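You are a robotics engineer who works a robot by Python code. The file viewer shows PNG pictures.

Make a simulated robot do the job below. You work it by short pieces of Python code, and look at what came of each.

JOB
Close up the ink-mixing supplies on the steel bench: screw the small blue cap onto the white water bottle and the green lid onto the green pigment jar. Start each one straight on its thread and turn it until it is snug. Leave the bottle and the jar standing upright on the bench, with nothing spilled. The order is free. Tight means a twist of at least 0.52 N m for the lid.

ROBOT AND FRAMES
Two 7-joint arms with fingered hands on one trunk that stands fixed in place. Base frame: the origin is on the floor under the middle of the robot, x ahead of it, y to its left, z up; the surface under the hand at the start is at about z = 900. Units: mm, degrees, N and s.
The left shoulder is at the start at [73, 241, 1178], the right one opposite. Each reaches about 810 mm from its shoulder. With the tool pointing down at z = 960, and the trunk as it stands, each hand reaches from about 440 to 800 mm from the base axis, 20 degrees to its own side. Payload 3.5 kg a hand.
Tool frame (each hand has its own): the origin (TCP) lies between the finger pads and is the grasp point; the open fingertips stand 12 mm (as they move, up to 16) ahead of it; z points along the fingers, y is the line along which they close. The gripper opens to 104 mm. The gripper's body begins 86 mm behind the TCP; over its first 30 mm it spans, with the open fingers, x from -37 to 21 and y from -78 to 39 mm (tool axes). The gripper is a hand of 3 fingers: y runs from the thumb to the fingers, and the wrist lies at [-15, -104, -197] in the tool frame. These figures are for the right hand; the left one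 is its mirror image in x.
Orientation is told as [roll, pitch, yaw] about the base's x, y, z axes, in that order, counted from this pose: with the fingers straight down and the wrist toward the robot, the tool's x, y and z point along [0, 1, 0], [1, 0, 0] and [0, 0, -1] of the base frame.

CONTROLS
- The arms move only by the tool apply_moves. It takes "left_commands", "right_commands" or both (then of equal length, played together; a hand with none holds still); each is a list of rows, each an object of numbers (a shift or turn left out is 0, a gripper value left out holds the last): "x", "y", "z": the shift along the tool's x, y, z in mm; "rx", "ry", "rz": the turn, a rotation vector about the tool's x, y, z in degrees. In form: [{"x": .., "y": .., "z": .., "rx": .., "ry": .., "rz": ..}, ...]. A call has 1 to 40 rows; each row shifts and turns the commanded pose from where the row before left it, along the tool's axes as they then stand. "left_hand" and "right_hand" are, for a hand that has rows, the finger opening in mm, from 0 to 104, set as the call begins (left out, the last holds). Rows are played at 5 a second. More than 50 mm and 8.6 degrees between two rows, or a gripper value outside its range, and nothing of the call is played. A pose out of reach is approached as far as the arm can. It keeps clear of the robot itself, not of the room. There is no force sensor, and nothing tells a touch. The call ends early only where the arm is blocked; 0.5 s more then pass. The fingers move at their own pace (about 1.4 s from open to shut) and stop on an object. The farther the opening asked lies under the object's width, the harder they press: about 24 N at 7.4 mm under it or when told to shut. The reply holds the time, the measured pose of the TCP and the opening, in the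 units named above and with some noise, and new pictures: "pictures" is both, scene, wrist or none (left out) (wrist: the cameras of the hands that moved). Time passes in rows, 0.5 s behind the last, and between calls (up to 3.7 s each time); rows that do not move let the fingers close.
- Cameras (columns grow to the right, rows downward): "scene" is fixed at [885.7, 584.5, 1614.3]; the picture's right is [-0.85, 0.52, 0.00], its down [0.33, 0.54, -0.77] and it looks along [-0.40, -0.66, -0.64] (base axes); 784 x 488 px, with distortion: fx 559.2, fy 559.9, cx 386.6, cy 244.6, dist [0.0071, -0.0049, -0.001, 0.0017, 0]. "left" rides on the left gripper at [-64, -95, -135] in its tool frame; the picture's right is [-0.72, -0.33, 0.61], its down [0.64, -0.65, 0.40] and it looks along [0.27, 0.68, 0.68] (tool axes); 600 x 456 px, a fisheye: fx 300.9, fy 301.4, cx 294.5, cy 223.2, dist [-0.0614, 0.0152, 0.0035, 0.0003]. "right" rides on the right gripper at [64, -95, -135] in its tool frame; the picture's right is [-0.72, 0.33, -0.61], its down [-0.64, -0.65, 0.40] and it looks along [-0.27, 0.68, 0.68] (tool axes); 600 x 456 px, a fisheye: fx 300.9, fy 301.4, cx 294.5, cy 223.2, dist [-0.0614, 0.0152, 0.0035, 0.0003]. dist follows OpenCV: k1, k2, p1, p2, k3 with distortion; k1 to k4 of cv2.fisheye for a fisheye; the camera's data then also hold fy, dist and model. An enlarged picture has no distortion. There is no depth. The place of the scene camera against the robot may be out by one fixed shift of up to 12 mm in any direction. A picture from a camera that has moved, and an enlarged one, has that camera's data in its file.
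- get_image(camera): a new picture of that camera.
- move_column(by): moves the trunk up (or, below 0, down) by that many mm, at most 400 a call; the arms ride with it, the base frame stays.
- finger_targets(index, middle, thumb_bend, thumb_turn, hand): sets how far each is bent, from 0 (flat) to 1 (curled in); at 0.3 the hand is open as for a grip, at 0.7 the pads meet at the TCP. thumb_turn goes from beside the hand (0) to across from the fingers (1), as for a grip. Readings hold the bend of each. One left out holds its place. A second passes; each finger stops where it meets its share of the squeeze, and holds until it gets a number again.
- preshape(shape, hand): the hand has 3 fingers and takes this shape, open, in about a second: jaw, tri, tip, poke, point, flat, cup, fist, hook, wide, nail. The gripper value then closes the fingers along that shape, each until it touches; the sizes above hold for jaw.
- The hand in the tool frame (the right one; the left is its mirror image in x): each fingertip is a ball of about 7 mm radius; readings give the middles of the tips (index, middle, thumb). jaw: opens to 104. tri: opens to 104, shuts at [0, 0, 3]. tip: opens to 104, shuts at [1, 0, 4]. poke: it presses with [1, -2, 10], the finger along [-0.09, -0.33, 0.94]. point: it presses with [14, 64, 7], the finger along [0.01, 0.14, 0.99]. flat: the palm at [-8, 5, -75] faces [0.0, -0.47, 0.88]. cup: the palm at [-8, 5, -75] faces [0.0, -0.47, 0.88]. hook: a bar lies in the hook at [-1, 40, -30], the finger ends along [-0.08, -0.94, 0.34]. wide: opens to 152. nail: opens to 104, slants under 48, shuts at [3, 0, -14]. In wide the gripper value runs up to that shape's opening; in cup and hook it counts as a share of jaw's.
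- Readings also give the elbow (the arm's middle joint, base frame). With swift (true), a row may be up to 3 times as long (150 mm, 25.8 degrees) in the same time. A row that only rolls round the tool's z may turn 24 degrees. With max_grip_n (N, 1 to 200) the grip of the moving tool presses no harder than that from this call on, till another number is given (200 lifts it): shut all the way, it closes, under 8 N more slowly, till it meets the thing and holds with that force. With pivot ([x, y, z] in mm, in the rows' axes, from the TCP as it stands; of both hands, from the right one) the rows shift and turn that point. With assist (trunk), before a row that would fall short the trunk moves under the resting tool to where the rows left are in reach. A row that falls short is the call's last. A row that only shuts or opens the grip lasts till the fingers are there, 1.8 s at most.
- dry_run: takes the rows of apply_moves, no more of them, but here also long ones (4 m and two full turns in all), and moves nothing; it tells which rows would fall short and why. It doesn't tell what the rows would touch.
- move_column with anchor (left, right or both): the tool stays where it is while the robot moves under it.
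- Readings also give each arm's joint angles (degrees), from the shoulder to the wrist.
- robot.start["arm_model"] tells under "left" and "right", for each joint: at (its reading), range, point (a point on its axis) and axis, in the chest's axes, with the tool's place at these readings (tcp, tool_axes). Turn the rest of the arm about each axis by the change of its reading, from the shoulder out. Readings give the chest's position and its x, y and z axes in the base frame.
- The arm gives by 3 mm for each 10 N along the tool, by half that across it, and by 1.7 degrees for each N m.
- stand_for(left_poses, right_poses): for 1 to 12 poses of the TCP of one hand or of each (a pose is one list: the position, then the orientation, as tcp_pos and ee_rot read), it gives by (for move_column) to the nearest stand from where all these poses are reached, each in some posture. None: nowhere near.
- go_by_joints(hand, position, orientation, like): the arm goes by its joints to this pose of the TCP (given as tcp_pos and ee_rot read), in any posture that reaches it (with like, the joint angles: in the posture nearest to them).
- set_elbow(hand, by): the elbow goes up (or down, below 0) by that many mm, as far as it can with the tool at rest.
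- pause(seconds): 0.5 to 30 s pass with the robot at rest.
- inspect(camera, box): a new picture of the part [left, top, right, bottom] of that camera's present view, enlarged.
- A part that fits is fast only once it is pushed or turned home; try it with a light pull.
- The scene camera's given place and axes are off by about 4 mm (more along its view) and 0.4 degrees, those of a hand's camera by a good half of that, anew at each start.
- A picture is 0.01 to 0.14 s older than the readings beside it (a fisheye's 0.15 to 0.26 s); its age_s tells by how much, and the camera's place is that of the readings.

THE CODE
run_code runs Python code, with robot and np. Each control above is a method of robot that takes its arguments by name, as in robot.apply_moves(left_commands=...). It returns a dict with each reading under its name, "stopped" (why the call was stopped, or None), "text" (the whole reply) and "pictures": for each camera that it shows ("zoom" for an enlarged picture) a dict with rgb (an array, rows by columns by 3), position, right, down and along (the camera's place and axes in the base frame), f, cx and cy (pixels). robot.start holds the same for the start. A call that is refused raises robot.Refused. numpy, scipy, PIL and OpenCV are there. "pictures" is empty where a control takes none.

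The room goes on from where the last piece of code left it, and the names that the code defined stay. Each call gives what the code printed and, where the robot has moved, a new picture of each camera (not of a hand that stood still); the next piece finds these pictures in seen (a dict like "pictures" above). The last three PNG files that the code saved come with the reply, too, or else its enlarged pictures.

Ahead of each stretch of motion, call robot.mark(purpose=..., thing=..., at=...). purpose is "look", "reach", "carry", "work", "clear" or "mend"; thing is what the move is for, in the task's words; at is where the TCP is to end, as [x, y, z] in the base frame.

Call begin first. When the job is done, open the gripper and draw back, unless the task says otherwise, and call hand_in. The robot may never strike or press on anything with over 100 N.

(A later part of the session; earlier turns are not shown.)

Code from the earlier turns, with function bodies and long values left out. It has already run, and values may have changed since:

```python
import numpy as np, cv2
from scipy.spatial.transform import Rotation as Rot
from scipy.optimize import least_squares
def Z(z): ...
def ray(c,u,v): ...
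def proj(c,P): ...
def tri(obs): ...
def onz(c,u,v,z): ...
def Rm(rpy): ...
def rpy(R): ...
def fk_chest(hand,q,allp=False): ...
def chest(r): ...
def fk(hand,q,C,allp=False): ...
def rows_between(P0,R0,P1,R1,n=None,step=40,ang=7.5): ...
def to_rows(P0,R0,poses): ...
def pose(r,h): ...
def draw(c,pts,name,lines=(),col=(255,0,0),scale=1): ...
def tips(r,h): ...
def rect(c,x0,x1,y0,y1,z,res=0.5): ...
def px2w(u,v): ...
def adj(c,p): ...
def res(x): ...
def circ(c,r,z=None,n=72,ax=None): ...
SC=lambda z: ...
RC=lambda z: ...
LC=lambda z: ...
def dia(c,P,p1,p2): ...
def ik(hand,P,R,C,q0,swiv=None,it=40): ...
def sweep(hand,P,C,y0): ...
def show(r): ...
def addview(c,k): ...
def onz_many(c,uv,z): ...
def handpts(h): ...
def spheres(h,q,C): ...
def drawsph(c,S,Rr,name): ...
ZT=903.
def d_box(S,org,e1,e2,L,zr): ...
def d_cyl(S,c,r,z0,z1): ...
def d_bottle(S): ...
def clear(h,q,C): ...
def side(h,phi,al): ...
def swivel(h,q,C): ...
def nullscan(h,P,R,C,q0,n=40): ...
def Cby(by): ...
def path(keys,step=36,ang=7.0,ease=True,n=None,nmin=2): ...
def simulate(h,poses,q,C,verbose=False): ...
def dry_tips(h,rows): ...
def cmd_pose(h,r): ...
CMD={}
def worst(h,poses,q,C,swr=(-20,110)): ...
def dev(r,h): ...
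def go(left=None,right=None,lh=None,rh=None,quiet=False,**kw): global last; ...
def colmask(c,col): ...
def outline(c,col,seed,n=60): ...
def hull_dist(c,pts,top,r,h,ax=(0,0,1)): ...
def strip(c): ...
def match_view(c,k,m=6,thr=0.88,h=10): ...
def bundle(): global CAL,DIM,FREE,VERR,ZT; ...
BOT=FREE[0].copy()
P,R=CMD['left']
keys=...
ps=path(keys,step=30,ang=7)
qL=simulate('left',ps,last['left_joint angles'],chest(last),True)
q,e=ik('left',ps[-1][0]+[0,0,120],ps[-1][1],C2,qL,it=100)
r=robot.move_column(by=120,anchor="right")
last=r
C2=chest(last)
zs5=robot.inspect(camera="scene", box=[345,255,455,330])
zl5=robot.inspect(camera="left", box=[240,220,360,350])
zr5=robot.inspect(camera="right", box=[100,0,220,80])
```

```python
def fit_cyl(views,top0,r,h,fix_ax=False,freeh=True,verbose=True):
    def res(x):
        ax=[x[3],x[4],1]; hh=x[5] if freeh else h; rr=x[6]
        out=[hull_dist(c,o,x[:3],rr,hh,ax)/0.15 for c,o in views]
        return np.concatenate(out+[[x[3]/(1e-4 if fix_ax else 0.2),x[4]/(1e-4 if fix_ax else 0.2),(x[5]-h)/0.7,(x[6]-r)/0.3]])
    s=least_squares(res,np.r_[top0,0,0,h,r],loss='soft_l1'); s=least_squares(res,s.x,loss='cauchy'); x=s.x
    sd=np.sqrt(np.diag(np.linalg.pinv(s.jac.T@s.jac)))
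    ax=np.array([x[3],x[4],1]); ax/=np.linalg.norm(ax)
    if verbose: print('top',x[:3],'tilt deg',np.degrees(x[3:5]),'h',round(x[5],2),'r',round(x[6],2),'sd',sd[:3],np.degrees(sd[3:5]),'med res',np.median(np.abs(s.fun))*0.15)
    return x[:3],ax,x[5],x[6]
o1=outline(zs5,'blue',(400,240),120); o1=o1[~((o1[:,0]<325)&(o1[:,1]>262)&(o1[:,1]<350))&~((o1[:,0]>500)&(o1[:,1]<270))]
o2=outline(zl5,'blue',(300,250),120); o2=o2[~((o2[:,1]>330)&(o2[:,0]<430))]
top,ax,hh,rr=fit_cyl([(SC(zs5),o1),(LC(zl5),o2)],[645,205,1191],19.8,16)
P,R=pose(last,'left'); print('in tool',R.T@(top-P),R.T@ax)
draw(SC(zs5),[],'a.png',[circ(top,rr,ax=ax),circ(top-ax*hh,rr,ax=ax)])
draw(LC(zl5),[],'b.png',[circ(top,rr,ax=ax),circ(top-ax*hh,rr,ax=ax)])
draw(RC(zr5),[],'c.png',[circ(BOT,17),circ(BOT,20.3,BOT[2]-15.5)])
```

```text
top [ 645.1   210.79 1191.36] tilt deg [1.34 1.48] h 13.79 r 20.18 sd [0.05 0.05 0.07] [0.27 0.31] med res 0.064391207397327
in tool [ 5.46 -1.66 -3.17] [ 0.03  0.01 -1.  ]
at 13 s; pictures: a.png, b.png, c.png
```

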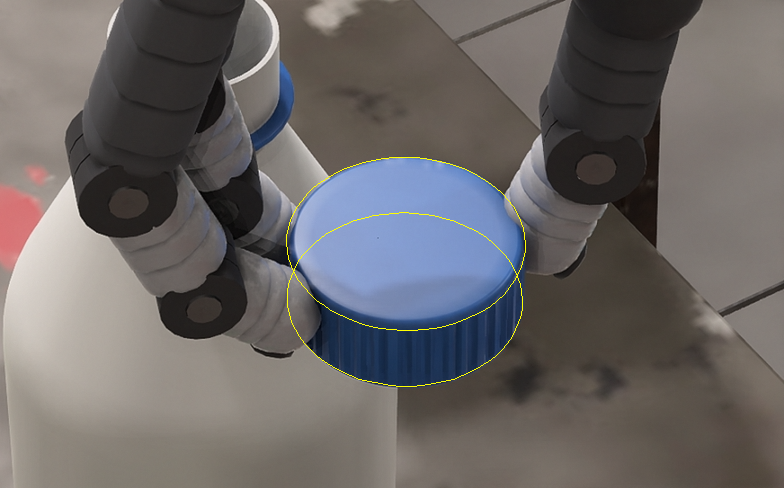

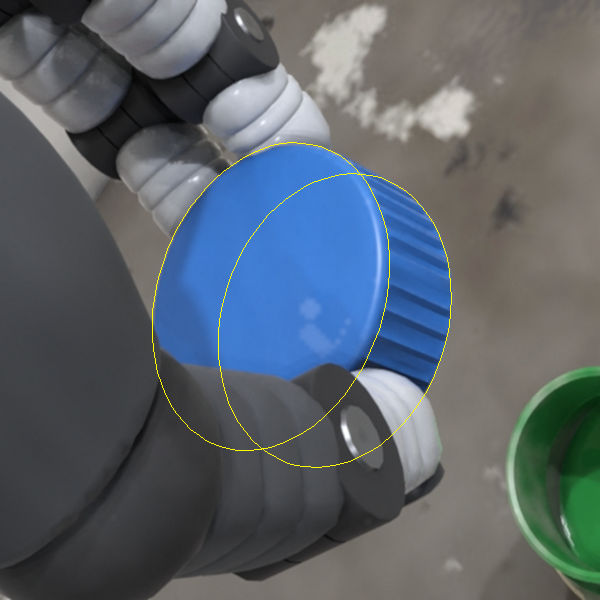

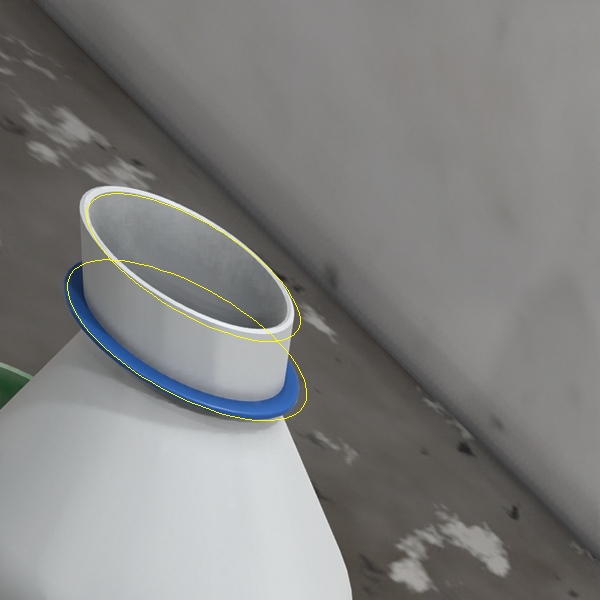

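```python
capT=R.T@(top-P)   # cap top centre in the left tool
def cap_pose(center,yaw,off):
    Rr=Rm([0,0,yaw]); return np.array(center,float)-Rr@off,Rr
def arm_arm(qa,qb,C):
    Sa,Ra=spheres('left',qa,C); Sb,Rb=spheres('right',qb,C)
    return (np.linalg.norm(Sa[:,None]-Sb[None],axis=2)-Ra[:,None]-Rb[None]).min()
hov=BOT+[0,0,14+14]
for y0 in (60,65,70):
    psL=path([CMD['left'],cap_pose(hov+[4,45,12],(y0-22)/2,capT),cap_pose(hov,y0,capT)],ang=7.2)
    psS=[cap_pose(BOT+[0,0,10],y,capT) for y in range(y0,-96,-8)]
    print(y0,len(psL),robot.dry_run(left_commands=to_rows(*CMD['left'],psL+psS))['text'])
phi,al=50,12
Rg=side('right',phi,al); zh=np.array([np.cos(np.radians(phi)),np.sin(np.radians(phi)),0])
Pg=np.r_[BOT[:2],1035]+7*zh; Ppre=Pg-78*zh+[0,0,8]
PR,RR=CMD['right']; Rmid=RR@Rot.from_rotvec(0.6*Rot.from_matrix(RR.T@Rg).as_rotvec()).as_matrix()
psR=path([CMD['right'],([555,-35,1075],Rmid),(Ppre,Rg)],ang=7.2)
qR=simulate('right',psR,last['right_joint angles'],C2,True)
psR2=path([(Ppre,Rg),(Pg,Rg)],step=20); qR2=simulate('right',psR2,qR,C2,True)
print(robot.dry_run(right_commands=to_rows(*CMD['right'],psR+psR2))['text'])
worst('right',psR[-1:]+psR2[-1:],qR,C2)
```

```text
60 14 left hand would fall short: row 34 (row 34: the arm is stretched; short by 1.0 mm and 6.0 degrees; no clear posture reaches the last pose from here; it does with the tool turned by [20.0, -22.0, 0.0] degrees about the base axes; with assist the robot looks for a place from which the rows are in reach)
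left fingertips at the last pose, as now bent (base frame): [[612.0, 81.0, 1153.0], [629.0, 79.0, 1153.0], [620.0, 127.0, 1154.0]]
65 15 left hand would fall short: row 36 (row 36: the arm is stretched; short by 2.0 mm and 8.0 degrees; no clear posture reaches the last pose from here; it does with the tool turned by [19.0, -23.0, 0.0] degrees about the base axes; with assist the robot looks for a place from which the rows are in reach)
left fingertips at the last pose, as now bent (base frame): [[611.0, 82.0, 1153.0], [628.0, 79.0, 1153.0], [621.0, 127.0, 1154.0]]
70 15 left hand would fall short: row 36 (row 36: the arm is stretched; short by 1.0 mm and 7.0 degrees; no clear posture reaches the last pose from here; it does with the tool turned by [0.0, -15.0, 0.0] degrees about the base axes; with assist the robot looks for a place from which the rows are in reach)
left fingertips at the last pose, as now bent (base frame): [[613.0, 81.0, 1153.0], [630.0, 80.0, 1153.0], [619.0, 127.0, 1154.0]]
[ 558. -100. 1135.] [ 2. -1. -1.] 0.0 [ 108.   27.  -65.   97.   65. -101.   64.] {'dryer': 451, 'table': 242, 'bottle': 155}
[ 557.  -96. 1127.] [ 7. -2. -3.] 0.0 [106.  28. -64. 101.  63. -99.  69.] {'dryer': 451, 'table': 233, 'bottle': 151}
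[ 556.  -89. 1118.] [13. -4. -6.] 0.0 [102.  31. -63. 106.  61. -96.  76.] {'dryer': 446, 'table': 222, 'bottle': 146}
[ 556.  -81. 1109.] [19. -5. -9.] 0.0 [ 99.  32. -62. 110.  57. -93.  84.] {'dryer': 432, 'table': 210, 'bottle': 139}
[ 555.  -71. 1101.] [ 26.  -6. -13.] 0.0 [ 95.  34. -62. 114.  53. -90.  91.] {'dryer': 418, 'table': 200, 'bottle': 132}
[ 555.  -61. 1092.] [ 32.  -7. -16.] 0.0 [ 91.  34. -62. 118.  47. -87.  99.] {'dryer': 403, 'table': 190, 'bottle': 125}
[ 555.  -50. 1084.] [ 39.  -7. -20.] 0.0 [ 88.  34. -62. 121.  40. -85. 107.] {'dryer': 387, 'table': 180, 'bottle': 116}
[ 555.  -38. 1077.] [ 46.  -7. -24.] 0.0 [ 84.  33. -63. 123.  33. -84. 114.] {'dryer': 371, 'table': 165, 'bottle': 108}
[ 556.  -25. 1069.] [ 52.  -6. -27.] 0.0 [ 80.  32. -64. 125.  24. -83. 122.] {'dryer': 354, 'table': 147, 'bottle': 99}
[ 559.   -9. 1062.] [ 59.  -5. -30.] 0.0 [ 76.  29. -65. 124.  15. -82. 129.] {'dryer': 336, 'table': 125, 'bottle': 87}
[ 565.    8. 1056.] [ 65.  -4. -34.] 0.0 [ 72.  26. -66. 123.   6. -81. 135.] {'dryer': 316, 'table': 102, 'bottle': 73}
[ 571.   27. 1050.] [ 71.  -2. -37.] 0.0 [ 68.  21. -68. 119.  -4. -80. 142.] {'dryer': 295, 'table': 80, 'bottle': 57}
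[ 577.   42. 1045.] [ 76.  -1. -39.] 0.0 [ 66.  18. -69. 116. -11. -79. 147.] {'dryer': 279, 'table': 68, 'bottle': 44}
[ 579.   49. 1043.] [ 78.   0. -40.] 0.0 [ 65.  16. -69. 114. -14. -78. 149.] {'dryer': 271, 'table': 63, 'bottle': 38}
right rows 14 max ik err 0.0 {'dryer': 271, 'table': 63, 'bottle': 38}
[ 583.   54. 1042.] [ 78.  -0. -40.] 0.0 [ 65.  15. -69. 112. -14. -78. 149.] {'dryer': 267, 'table': 62, 'bottle': 33}
[ 592.   65. 1041.] [ 78.  -0. -40.] 0.0 [ 66.  13. -69. 109. -14. -76. 150.] {'dryer': 258, 'table': 60, 'bottle': 24}
[ 604.   79. 1039.] [ 78.  -0. -40.] 0.0 [ 66.  10. -70. 104. -15. -75. 150.] {'dryer': 247, 'table': 59, 'bottle': 14}
[ 616.   93. 1037.] [ 78.  -0. -40.] 0.0 [ 67.   8. -70.  99. -15. -72. 151.] {'dryer': 237, 'table': 60, 'bottle': 9}
[ 625.  104. 1036.] [ 78.  -0. -40.] 0.0 [ 68.   5. -70.  95. -15. -71. 151.] {'dryer': 230, 'table': 61, 'bottle': 8}
[ 629.  109. 1035.] [ 78.  -0. -40.] 0.0 [ 68.   4. -70.  93. -15. -70. 151.] {'dryer': 227, 'table': 61, 'bottle': 8}
right rows 6 max ik err 0.0 {'dryer': 227, 'table': 59, 'bottle': 8}
every row is in reach
right fingertips at the last pose, as now bent (base frame): [[676.0, 75.0, 1040.0], [675.0, 72.0, 1024.0], [585.0, 148.0, 1035.0]]
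[ 579.   49. 1043.] sw -13 83 {'dryer': 271, 'table': 61, 'bottle': 38}
[ 629.  109. 1035.] sw -5 83 {'dryer': 227, 'table': 56, 'bottle': 8}
at 13 s; pictures: scene
```

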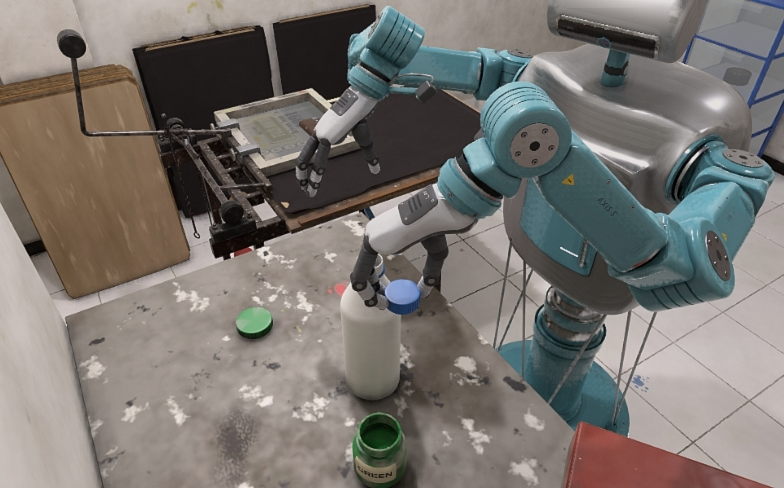

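```python
def both_check(psL,psR,qL,qR,C):
    n=max(len(psL),len(psR)); psL=psL+[psL[-1]]*(n-len(psL)); psR=psR+[psR[-1]]*(n-len(psR)); d=[]
    for a,b in zip(psL,psR):
        qL,_=ik('left',*a,C,qL); qR,_=ik('right',*b,C,qR); d.append(round(arm_arm(qL,qR,C)))
    print('arm-arm',d); return qL,qR
psL=path([CMD['left'],cap_pose(hov+[4,45,12],24,capT),cap_pose(hov,70,capT)],ang=7.2,n=16)
psR=path([CMD['right'],([555,-35,1075],Rmid),(Ppre,Rg)],ang=7.2,n=16)
simulate('left',psL,last['left_joint angles'],C2)
both_check(psL,psR,last['left_joint angles'],last['right_joint angles'],C2)
print([np.round(p[0]).tolist() for p in psL])
d=robot.dry_run(left_commands=to_rows(*CMD['left'],psL),right_commands=to_rows(*CMD['right'],psR)); print(d['text'])
assert 'every row is in reach' in d['text']
robot.mark(purpose="carry",thing="small blue cap to the white water bottle, right hand to the bottle",at=psL[-1][0].round().tolist())
r=go(left=psL,right=psR)
```

```text
left rows 16 max ik err 8.1 {'dryer': 143, 'table': 242, 'bottle': 28}
arm-arm [185, 175, 162, 152, 145, 142, 144, 150, 159, 154, 146, 134, 123, 108, 105, 102]
[[644.0, 202.0, 1188.0], [643.0, 194.0, 1188.0], [640.0, 185.0, 1188.0], [638.0, 176.0, 1188.0], [636.0, 167.0, 1188.0], [635.0, 159.0, 1188.0], [633.0, 151.0, 1187.0], [633.0, 144.0, 1187.0], [632.0, 137.0, 1187.0], [632.0, 131.0, 1186.0], [631.0, 124.0, 1184.0], [631.0, 119.0, 1182.0], [631.0, 113.0, 1180.0], [631.0, 108.0, 1178.0], [631.0, 105.0, 1176.0], [631.0, 103.0, 1175.0]]
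left hand would fall short: row 15 (row 15: the arm is stretched; short by 3.0 mm and 2.0 degrees; no clear posture reaches the last pose from here; it does with the tool turned by [13.0, -27.0, 0.0] degrees about the base axes; with assist the robot looks for a place from which the rows are in reach)
left fingertips at the last pose, as now bent (base frame): [[644.0, 121.0, 1171.0], [628.0, 128.0, 1171.0], [622.0, 80.0, 1172.0]]
right fingertips at the last pose, as now bent (base frame): [[626.0, 15.0, 1048.0], [625.0, 12.0, 1031.0], [535.0, 88.0, 1042.0]]
Traceback (most recent call last):
  File "code33", line 13, in <module>
    assert 'every row is in reach' in d['text']
           ^^^^^^^^^^^^^^^^^^^^^^^^^^^^^^^^^^^^
AssertionError
at 13 s; pictures: scene
```

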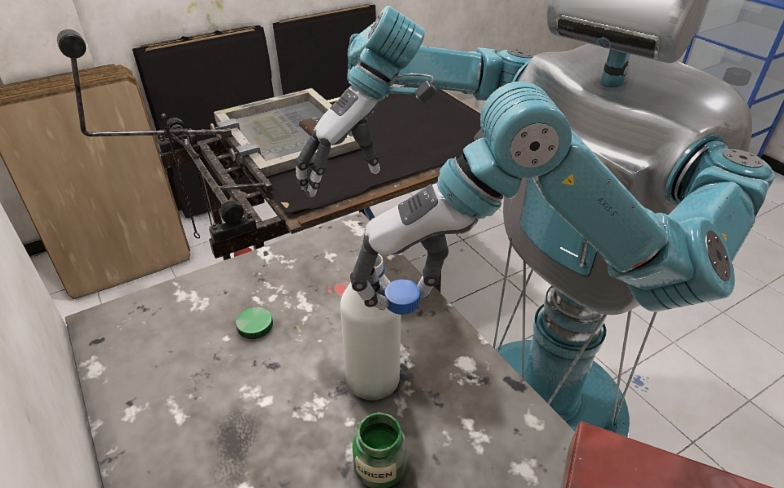

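```python
psL=path([CMD['left'],cap_pose(hov+[4,45,12],20,capT),cap_pose(hov,62,capT)],ang=7.2,n=15)
psR=path([CMD['right'],([555,-35,1075],Rmid),(Ppre,Rg)],ang=7.2,n=15)
simulate('left',psL,last['left_joint angles'],C2)
d=robot.dry_run(left_commands=to_rows(*CMD['left'],psL),right_commands=to_rows(*CMD['right'],psR)); print(d['text'])
assert 'every row is in reach' in d['text']
robot.mark(purpose="carry",thing="small blue cap to the white water bottle, right hand to the bottle",at=psL[-1][0].round().tolist())
r=go(left=psL,right=psR)
```

```text
left rows 15 max ik err 0.0 {'dryer': 143, 'table': 242, 'bottle': 29}
every row is in reach
left fingertips at the last pose, as now bent (base frame): [[646.0, 118.0, 1171.0], [631.0, 127.0, 1171.0], [619.0, 80.0, 1172.0]]
right fingertips at the last pose, as now bent (base frame): [[626.0, 15.0, 1048.0], [625.0, 12.0, 1031.0], [535.0, 88.0, 1042.0]]
t: 17.2
left_tcp_pos: [630.8, 101.7, 1176.0]
left_ee_rot: [0.2, -0.1, 62.1]
left_opening: 29.8
left_shape: jaw
left_bend: [0.59, 0.59, 0.57, 1.0]
left_fingertips: [[-7.1, 20.9, 3.4], [11.4, 21.8, 4.5], [-1.8, -24.4, 3.4]]
left_joint angles: [124.9, -12.2, -89.0, 21.9, 63.7, -111.8, 83.9]
left_elbow: [345.6, 145.6, 1266.8]
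right_tcp_pos: [576.6, 47.1, 1042.3]
right_ee_rot: [77.9, -0.1, -40.2]
right_opening: 104.0
right_shape: jaw
right_bend: [0.3, 0.3, 0.3, 0.97]
right_fingertips: [[5.9, 57.8, 2.6], [-10.7, 58.4, 4.5], [0.0, -59.4, 2.2]]
right_joint angles: [64.4, 15.6, -68.9, 114.3, -14.4, -79.1, 148.6]
right_elbow: [329.2, -297.8, 980.6]
left joints allow a turn about the tool's z of: [130.0, 0.0]
right joints allow a turn about the tool's z of: [100.0, -250.0]
trunk travel left (down, up): [-245.0, 509.0]
chest position: [62.9, -1.1, 1150.5]
chest axes: [[0.9843, 0.0, -0.1762], [0.0, 1.0, 0.0001], [0.1762, -0.0001, 0.9843]]
left measured-commanded [ 0.35 -0.5   0.88] [0.18 0.13 0.1 ] open 29.8
right measured-commanded [-2.61 -1.8  -0.7 ] [-0.14 -0.01 -0.2 ] open 104.0
at 17 s; pictures: scene, right, left
```

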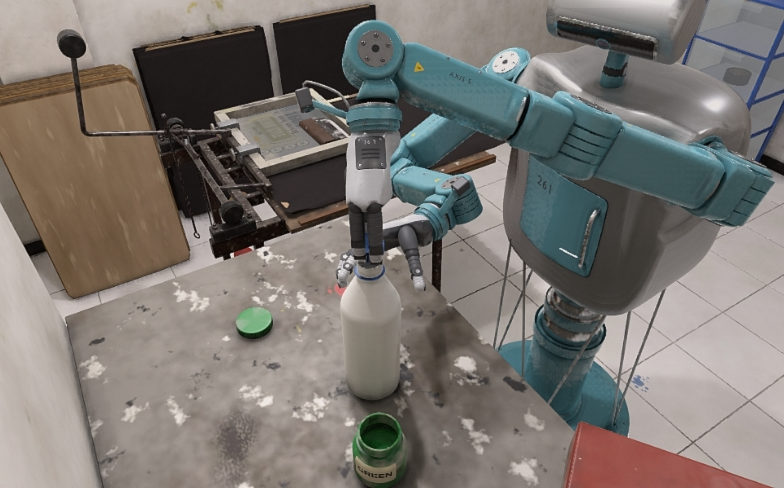

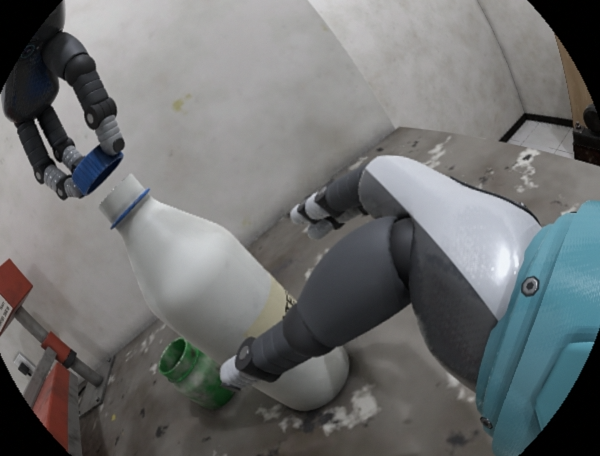

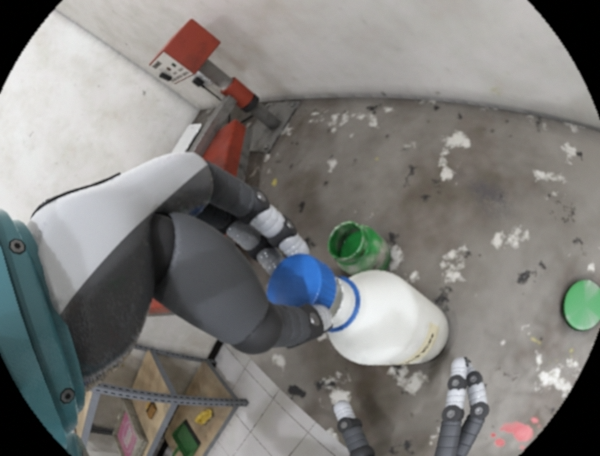

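```python
zr6=robot.inspect(camera="right", box=[55,125,175,245])
zl6=robot.inspect(camera="left", box=[250,230,510,450])
zs6=robot.inspect(camera="scene", box=[310,225,440,310])
P,R=pose(last,'left'); top=P+R@capT
L=[circ(BOT,17),circ(BOT,20.3,BOT[2]-15.5),circ(top,20),circ(top-[0,0,14],20)]
draw(RC(zr6),[],'a.png',L)
draw(LC(zl6),tips(last,'right'),'b.png',L+[circ(BOT,41.5,1070),circ(BOT,41.5,ZT+4)])
draw(SC(zs6),tips(last,'right'),'c.png',L)
```

```text
at 17 s; pictures: a.png, b.png, c.png
```

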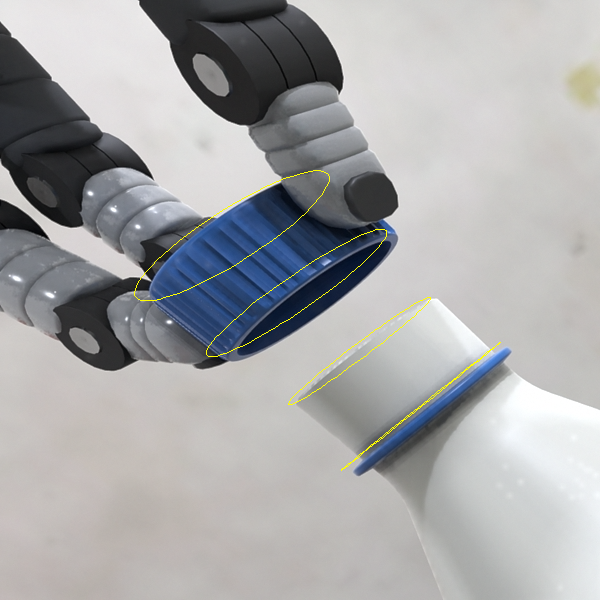

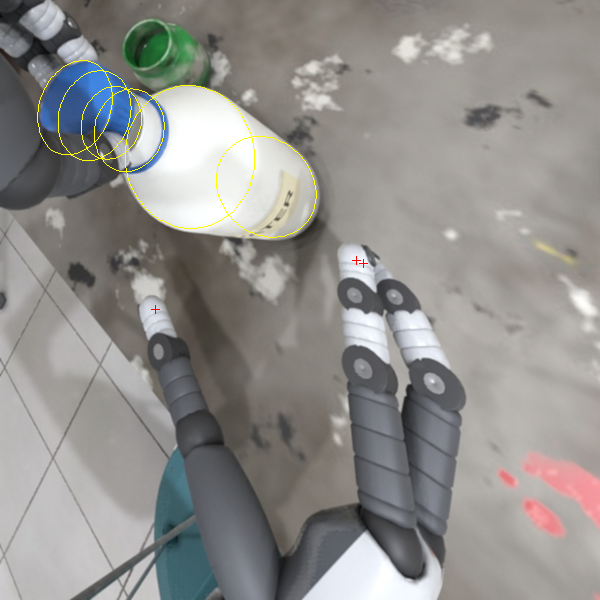

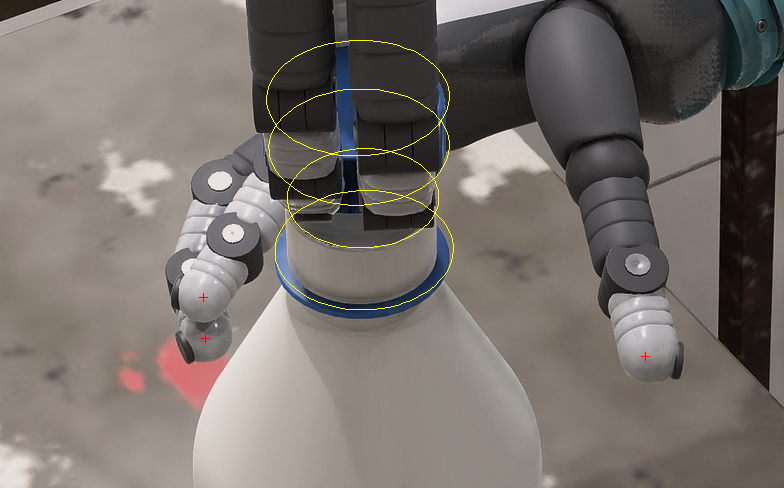

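```python
Pg=np.r_[BOT[:2],1035]+8*zh+1.0*Rg[:,1]
ps=path([CMD['right'],(Pg,Rg)],step=20)
robot.mark(purpose="reach",thing="white water bottle",at=Pg.round().tolist())
r=go(right=ps,quiet=True)
P,R=pose(r,'right'); b=R.T@(np.r_[BOT[:2],P[2]]-P); print('bottle axis in tool',b)
assert r['stopped'] is None and abs(b[1]+1)<2.5
r=go(right=[CMD['right']]*3,rh=0)
zr7=robot.inspect(camera="right", box=[60,110,220,270])
zs7=robot.inspect(camera="scene", box=[310,235,440,335])
```

```text
left measured-commanded [ 0.35 -0.5   0.68] [0.18 0.13 0.1 ] open 29.8
right measured-commanded [ 0.55  1.72 -1.5 ] [-0.06 -0.08 -0.1 ] open 104.0
bottle axis in tool [-2.01 -0.29 -9.46]
t: 20.6
left_tcp_pos: [630.9, 101.8, 1175.8]
left_ee_rot: [0.2, -0.1, 62.1]
left_opening: 29.7
left_shape: jaw
left_bend: [0.59, 0.59, 0.57, 1.0]
left_fingertips: [[-7.1, 20.9, 3.4], [11.1, 20.7, 3.8], [-2.3, -24.8, 3.3]]
left_joint angles: [124.8, -12.0, -88.9, 22.2, 63.7, -111.8, 84.1]
left_elbow: [346.0, 149.9, 1271.3]
right_tcp_pos: [631.4, 110.6, 1033.6]
right_ee_rot: [78.0, -0.1, -40.1]
right_opening: 75.1
right_shape: jaw
right_bend: [0.42, 0.41, 0.42, 0.99]
right_fingertips: [[5.7, 44.3, 4.2], [-10.4, 45.4, 4.2], [0.3, -44.2, 2.5]]
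right_joint angles: [67.9, 3.5, -69.3, 92.2, -15.8, -69.9, 150.7]
right_elbow: [343.4, -233.2, 993.3]
right joints allow a turn about the tool's z of: [100.0, -250.0]
trunk travel left (down, up): [-245.0, 509.0]
chest position: [64.3, 0.5, 1151.9]
chest axes: [[0.9845, 0.0, -0.1757], [0.0, 1.0, 0.0], [0.1757, 0.0, 0.9845]]
left measured-commanded [ 0.45 -0.4   0.68] [0.18 0.13 0.1 ] open 29.7
right measured-commanded [ 0.65  1.82 -1.4 ] [-0.06 -0.08 -0.1 ] open 75.1
at 21 s; pictures: scene, right, 272_zoom.png, 273_zoom.png
```

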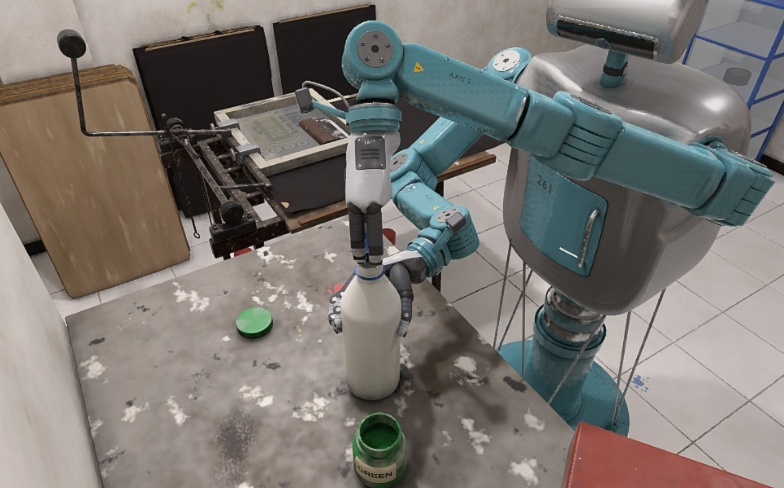

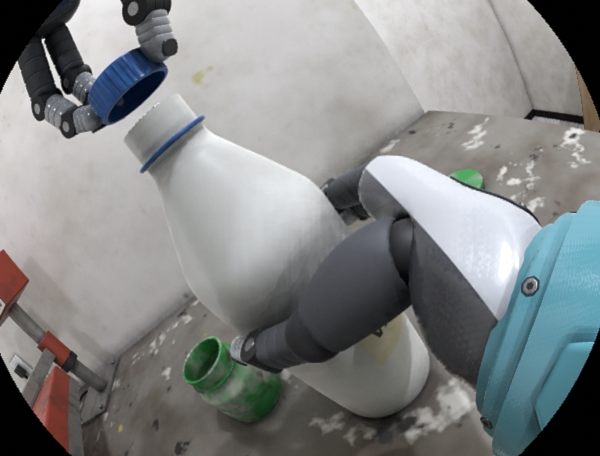

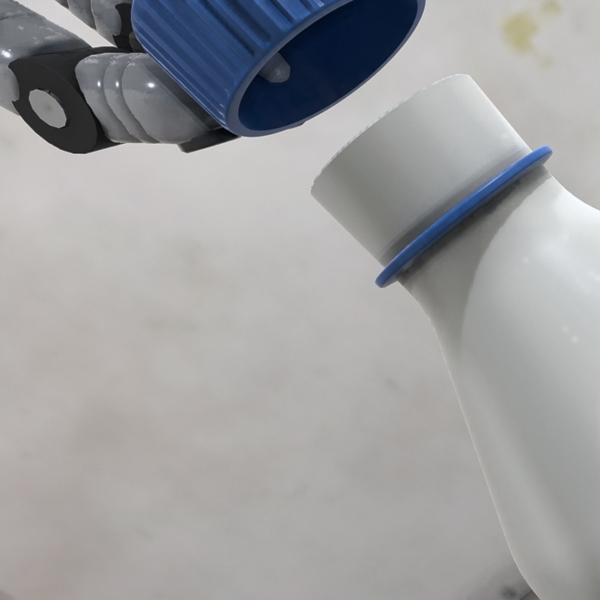

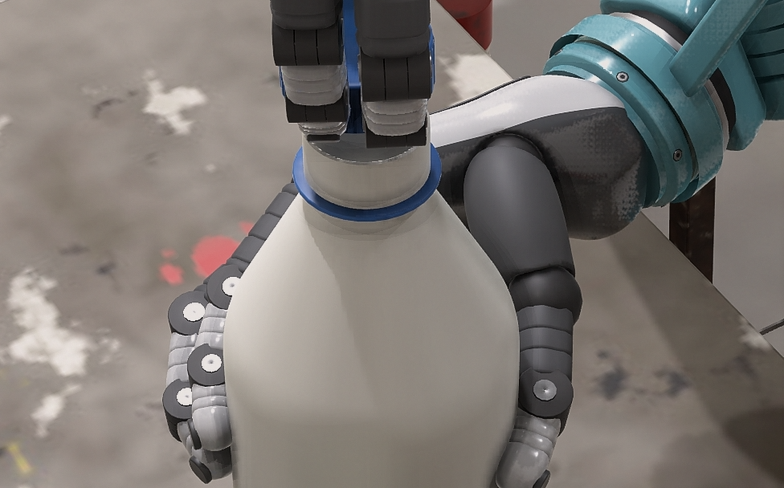

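```python
zr7=robot.inspect(camera="right", box=[75,40,215,180])
zl7=robot.inspect(camera="left", box=[255,240,375,360])
zs7=robot.inspect(camera="scene", box=[330,225,410,295])
P,R=pose(last,'left'); top=P+R@capT
L=[circ(BOT,17),circ(BOT,20.3,BOT[2]-17),circ(top,20),circ(top-[0,0,14],20)]
draw(RC(zr7),[],'a.png',L,scale=2)
draw(LC(zl7),[],'b.png',L,scale=2)
draw(SC(zs7),[],'c.png',L,scale=2)
```

```text
at 21 s; pictures: a.png, b.png, c.png
```

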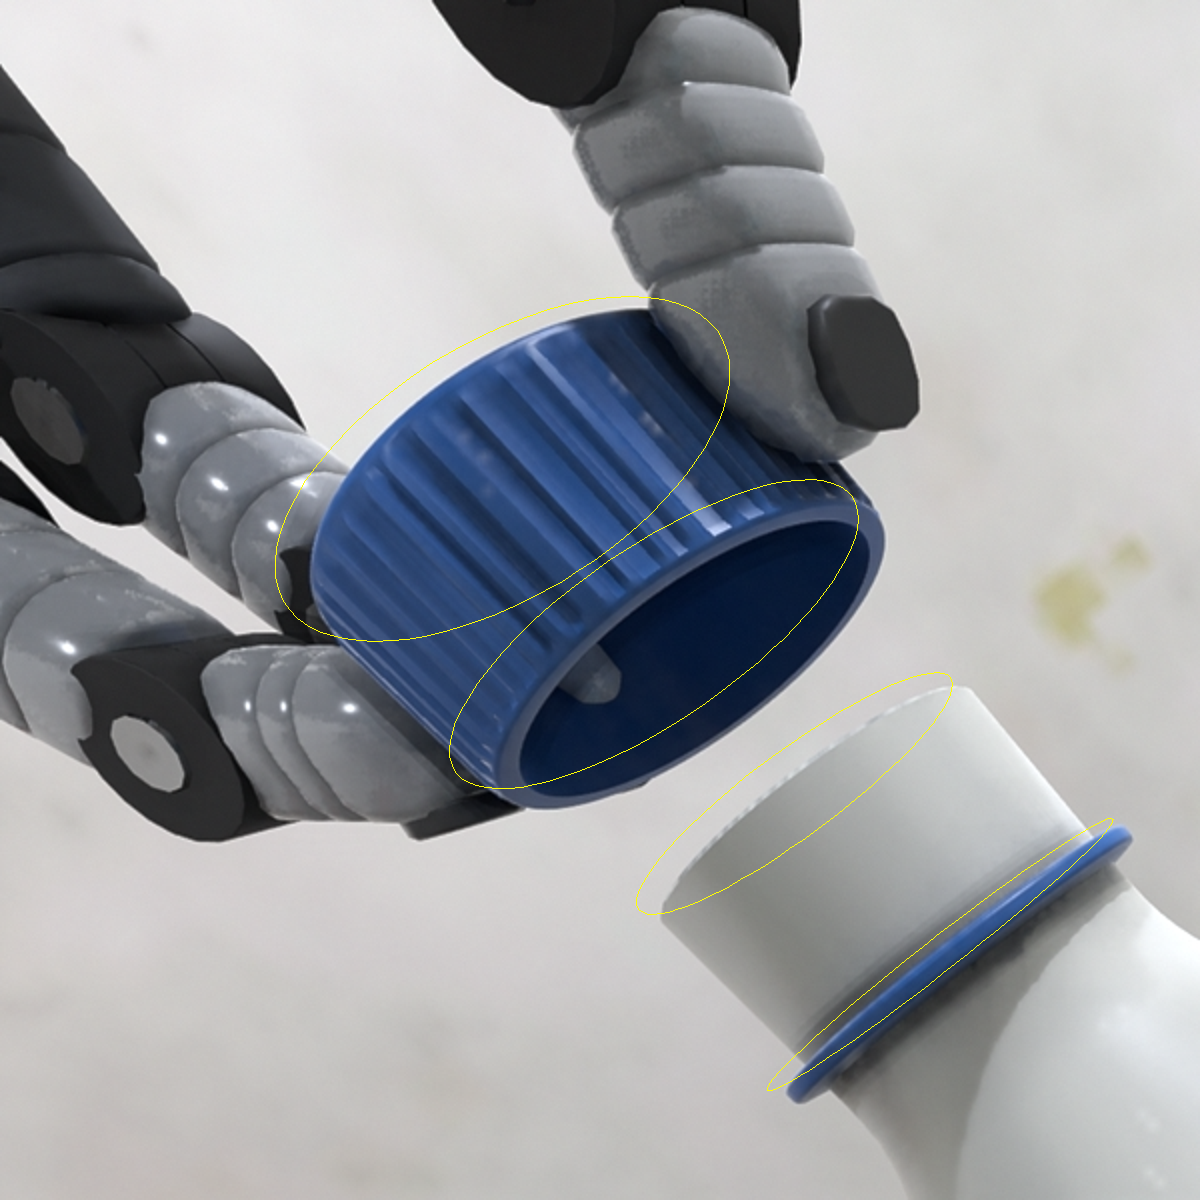

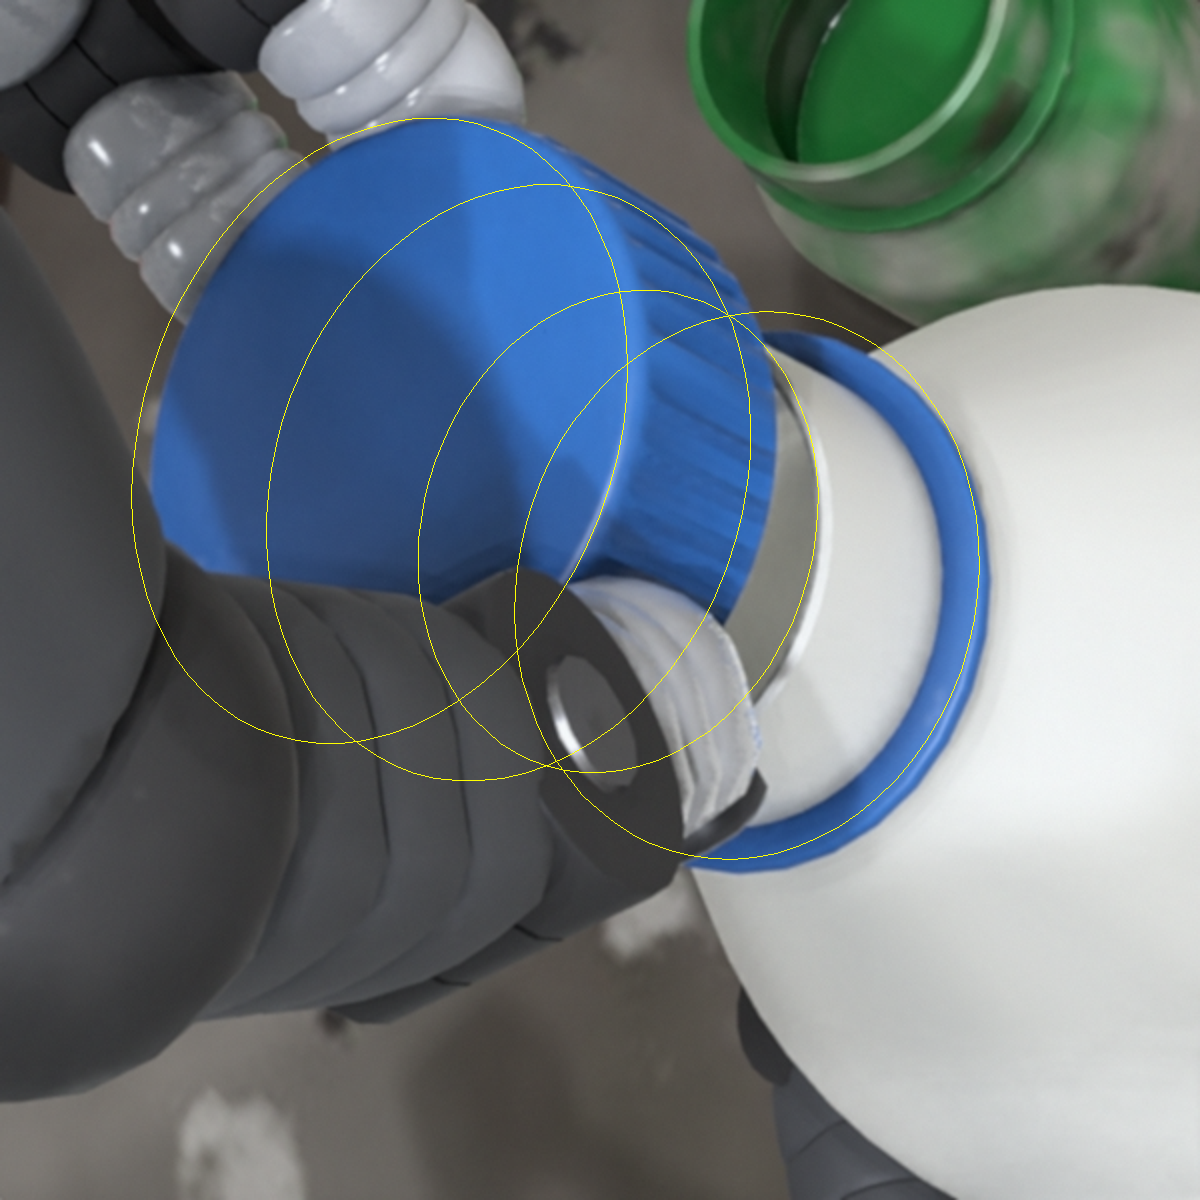

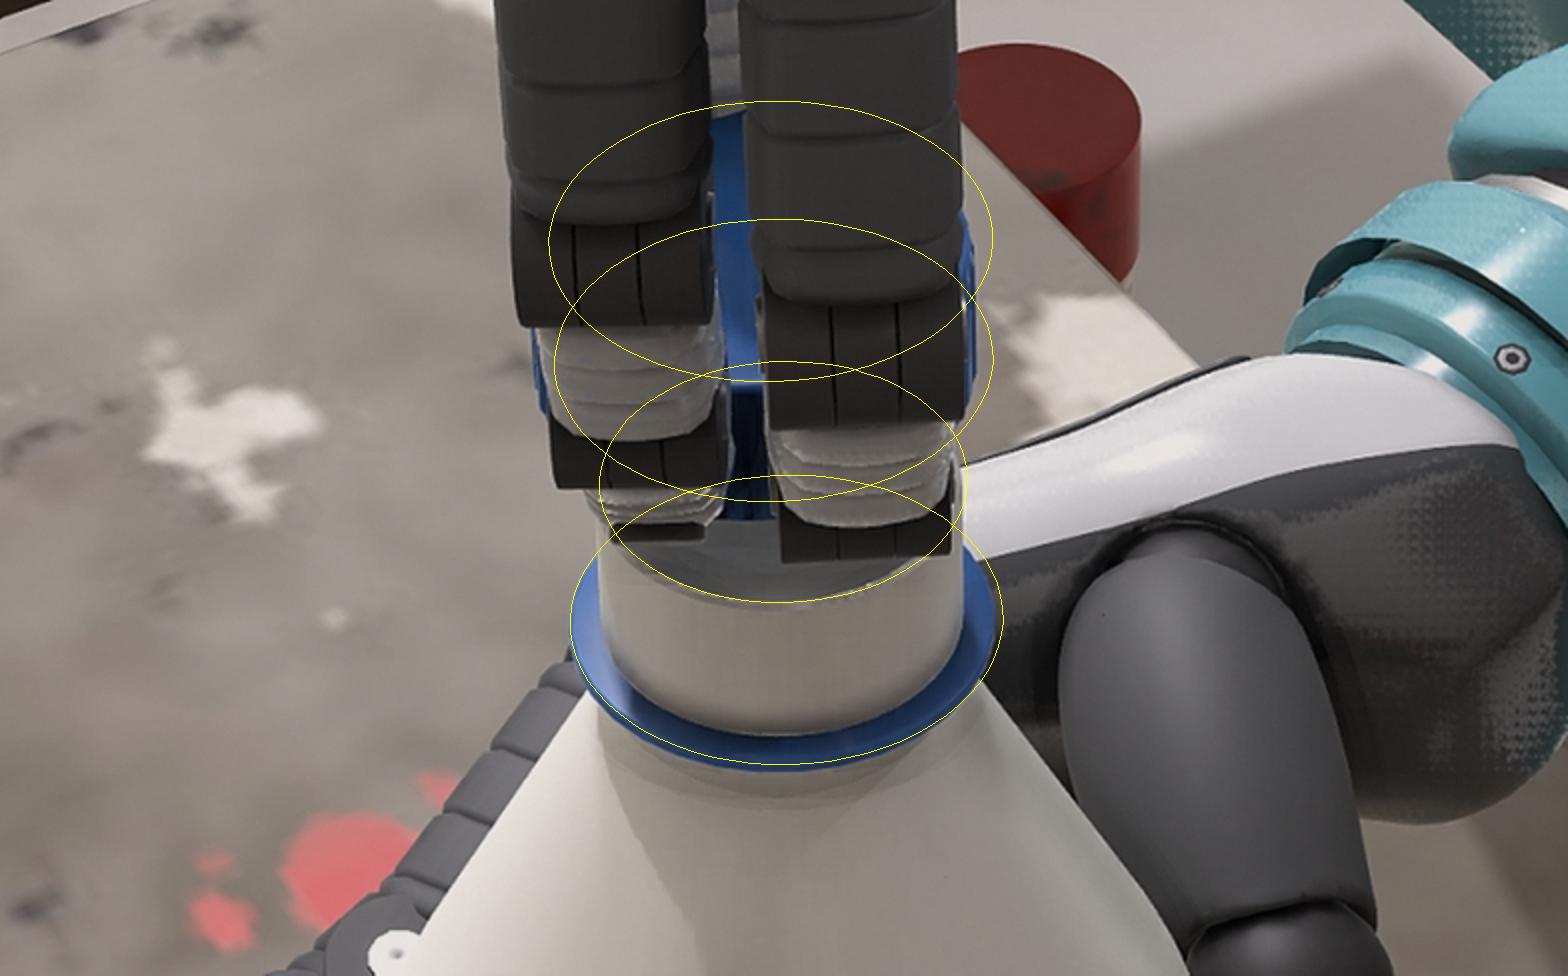

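```python
def hull_d(c,pts,circles):
    uv=proj(c,np.vstack(circles)); idx=cv2.convexHull(uv.astype(np.float32),returnPoints=False)[:,0]; H=uv[idx]; E=np.roll(H,-1,0)-H; L=np.linalg.norm(E,axis=1); ok=L>1e-6
    N=np.stack([E[:,1],-E[:,0]],1)[ok]/L[ok,None]; H=H[ok]
    if ((H.mean(0)-H)*N).sum(1).mean()>0: N=-N
    d=((np.asarray(pts)[:,None,:]-H[None])*N[None]).sum(2).max(1); c=Z(c)
    return d*((circles[0].mean(0)-c['position'])@c['along'])/c['f']
def half(L): return (np.array(L,float)+.5)/2-.5
def cap_circles(b,ax,r,h,f=1.2): return [circ(b,r,ax=ax,n=100),circ(b+ax*(h-f),r,ax=ax,n=100),circ(b+ax*(h-0.3*f),r-0.3*f,ax=ax,n=100),circ(b+ax*h,r-f,ax=ax,n=100)]
def joint_fit(OBS,b0,n0,dims,show=True):
    # dims: cap r, cap h, cap inner r, neck r, ring depth, ring r
    def model(x):
        b=x[:3]; ax=np.array([x[3],x[4],1]); ax/=np.linalg.norm(ax); n=x[5:8]; d=x[8:14]; na=np.array([x[14],x[15],1]); na/=np.linalg.norm(na)
        return dict(cap=cap_circles(b,ax,d[0],d[1]),inner=[circ(b,d[2],ax=ax,n=100)],neck=[circ(n,d[3],ax=na,n=100),circ(n-na*d[4],d[3],ax=na,n=100)],rim=[circ(n,d[3],ax=na,n=100)],
                    ring=[circ(n-na*(d[4]-.4),d[5],ax=na,n=100),circ(n-na*(d[4]+.4),d[5],ax=na,n=100)])
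    def res(x):
        M=model(x); r=[]
        for i,(c,o) in enumerate(OBS):
            v=x[16+6*i:22+6*i]; ca=adj(c,v)
            for k,p in o.items(): r+=list(hull_d(ca,p,M[k])/0.2)
            r+=list(v[:3]/1.0)+list(v[3:]/0.15)
        r+=list((x[8:14]-dims)/[.3,1,.5,.3,1.5,.5])+[x[14]/0.005,x[15]/0.005]
        return np.array(r)
    s=least_squares(res,np.r_[b0,0,0,n0,dims,0,0,np.zeros(6*len(OBS))],loss='soft_l1',x_scale='jac'); x=s.x
    cov=np.linalg.pinv(s.jac.T@s.jac); D=np.zeros((3,len(x))); D[:,:3]=np.eye(3); D[:,5:8]=-np.eye(3)
    print('cap bottom',x[:3],'tilt',np.degrees(x[3:5]),'+-',np.degrees(np.sqrt(np.diag(cov)[3:5])),'neck',x[5:8],'neck tilt',np.degrees(x[14:16]),'\nrel',x[:3]-x[5:8],'+-',np.sqrt(np.diag(D@cov@D.T)),'dims',x[8:14],'rms',np.sqrt(np.mean(s.fun**2)))
    if show:
        M=model(x)
        for i,(c,o) in enumerate(OBS): draw(adj(c,x[16+6*i:22+6*i]),[],'abc'[i]+'.png',[M['cap'][0],M['cap'][-1],M['inner'][0],M['rim'][0],M['ring'][0]])
    ax=np.array([x[3],x[4],1]); return x[:3],ax/np.linalg.norm(ax),x[5:8],x[8:14]
OBS=[(RC(zr7),dict(cap=half([(885,540),(878,575),(855,622),(812,668),(760,712),(700,753),(585,804),(545,808),(515,800),(650,310),(600,313),(550,328),(490,357),(430,398),(380,440),(340,488),(317,530),(310,570),(318,608),(350,650),(490,788),(868,497)]),
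   inner=half([(866,555),(855,530),(820,521),(770,530),(700,563),(640,608),(590,655),(550,705),(525,755),(524,783),(550,793),(600,785),(660,762),(720,726),(780,680),(830,630),(858,585)]),
   neck=half([(660,915),(670,897),(700,860),(750,810),(800,768),(850,733),(900,704),(940,689),(965,687),(730,993),(790,1058),(1030,760),(1085,827)]),ring=half([(787,1095),(1131,836)]))),
 (LC(zl7),dict(cap=half([(152,470),(160,410),(185,330),(230,250),(290,180),(350,140),(420,118),(490,122),(700,232),(745,290),(770,360),(777,440),(768,520),(745,590),(728,622)]),
   rim=half([(805,400),(826,460),(833,520),(826,590),(805,655),(778,698)]),ring=half([(790,331),(850,343),(910,385),(960,455),(985,530),(988,610),(972,690),(935,765),(880,825),(815,862),(750,872)]))),
 (SC(zs7),dict(cap=half([(975,260),(974,330),(972,385),(532,340),(535,385),(730,114),(745,520)]),neck=half([(598,540),(599,600),(962,500),(962,600)]),rim=half([(700,597),(780,609),(860,597)]),
   ring=half([(570,630),(590,690),(650,740),(720,765),(785,772),(860,762),(930,730),(980,680),(997,620)])))]
cb,cax,nk,dimsB=joint_fit(OBS,top-[0,0,16],BOT,np.array([19.9,16,18,17,17.5,20.2]))
print('in tool',R.T@(cb-P),R.T@cax)
```

```text
cap bottom [ 626.09  101.92 1163.12] tilt [0.65 0.97] +- [0.3  0.26] neck [ 624.01  102.37 1148.9 ] neck tilt [-0.01 -0.04] 
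rel [ 2.08 -0.45 14.22] +- [0.14 0.11 0.12] dims [19.96 15.85 17.54 17.09 16.87 20.02] rms 0.7817497190793614
in tool [ 4.26 -2.17 12.69] [ 0.    0.02 -1.  ]
at 21 s; pictures: a.png, b.png, c.png
```

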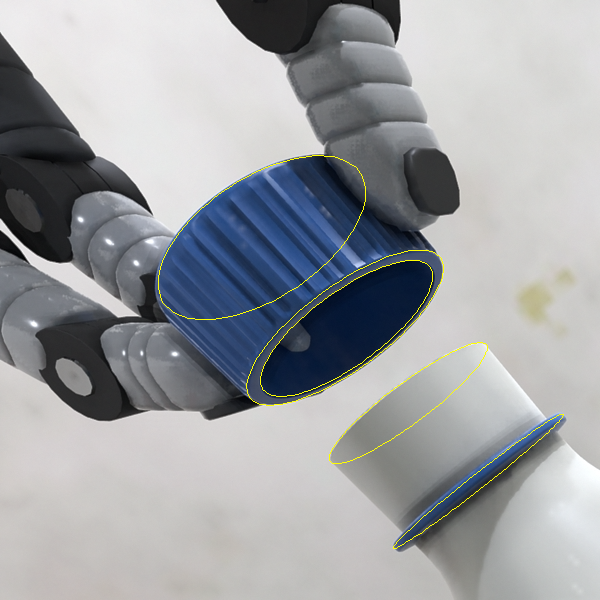

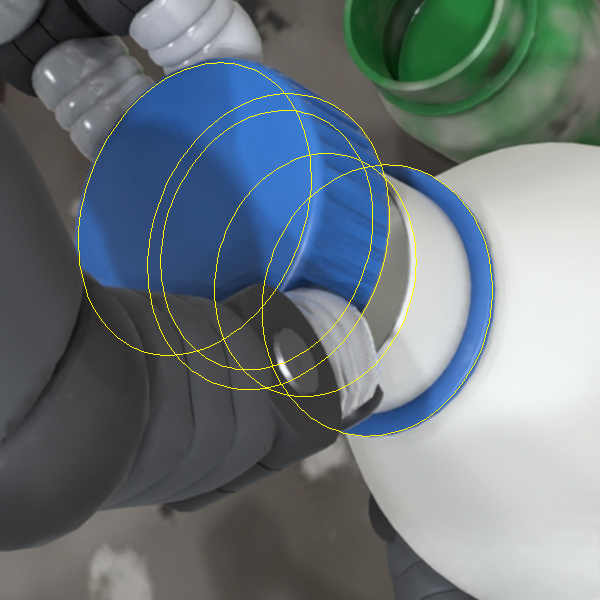

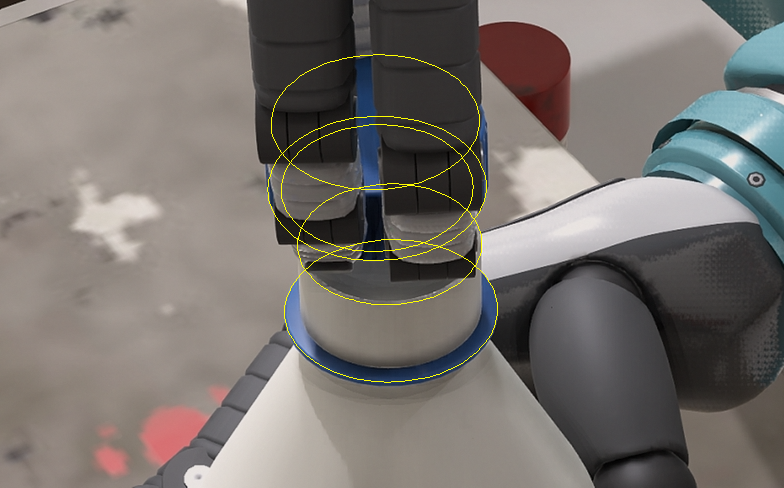

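```python
P,R=pose(last,'left'); capB=R.T@(cb-P); capA=R.T@cax
def lid_pose(axis_xy,zb,yaw,B,A):
    """tool pose with the held cap's bottom centre at (axis_xy, zb) and its axis upright"""
    Rr=Rm([0,0,yaw]); a=Rr@A; c=np.cross(a,[0,0,1.]); Rr=Rot.from_rotvec(c*np.arcsin(min(1,np.linalg.norm(c)))/max(np.linalg.norm(c),1e-9)).as_matrix()@Rr
    return np.r_[axis_xy[:2],zb]-Rr@B,Rr
ps=path([CMD['left'],lid_pose(nk,nk[2]+2,64,capB,capA)],n=3)
print(robot.dry_run(left_commands=to_rows(*CMD['left'],ps))['text'])
robot.mark(purpose="carry",thing="small blue cap",at=lid_pose(nk,nk[2]-8,64,capB,capA)[0].round().tolist())
r=go(left=ps,quiet=True)
zr8=robot.inspect(camera="right", box=[85,50,215,180])
zl8=robot.inspect(camera="left", box=[255,240,375,360])
zs8=robot.inspect(camera="scene", box=[330,225,410,295])
P,R=pose(last,'left'); b=P+R@capB; print('cap-neck by readings',b-nk)
L=[circ(nk,17.1),circ(nk,20,nk[2]-16.9),circ(b,20,ax=R@capA),circ(b,17.5,ax=R@capA)]
draw(RC(zr8),[],'a.png',L,scale=2)
draw(LC(zl8),[],'b.png',L,scale=2)
draw(SC(zs8),[],'c.png',L,scale=2)
```

```text
every row is in reach
left fingertips at the last pose, as now bent (base frame): [[644.0, 118.0, 1160.0], [628.0, 126.0, 1161.0], [620.0, 79.0, 1160.0]]
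left measured-commanded [-0.18  0.61 -0.43] [-0.13 -0.13 -0.1 ] open 29.7
right measured-commanded [ 0.65  1.82 -1.4 ] [-0.06 -0.08 -0.1 ] open 74.6
cap-neck by readings [-0.15  0.59  1.56]
at 22 s; pictures: scene, left, a.png, b.png, c.png
```

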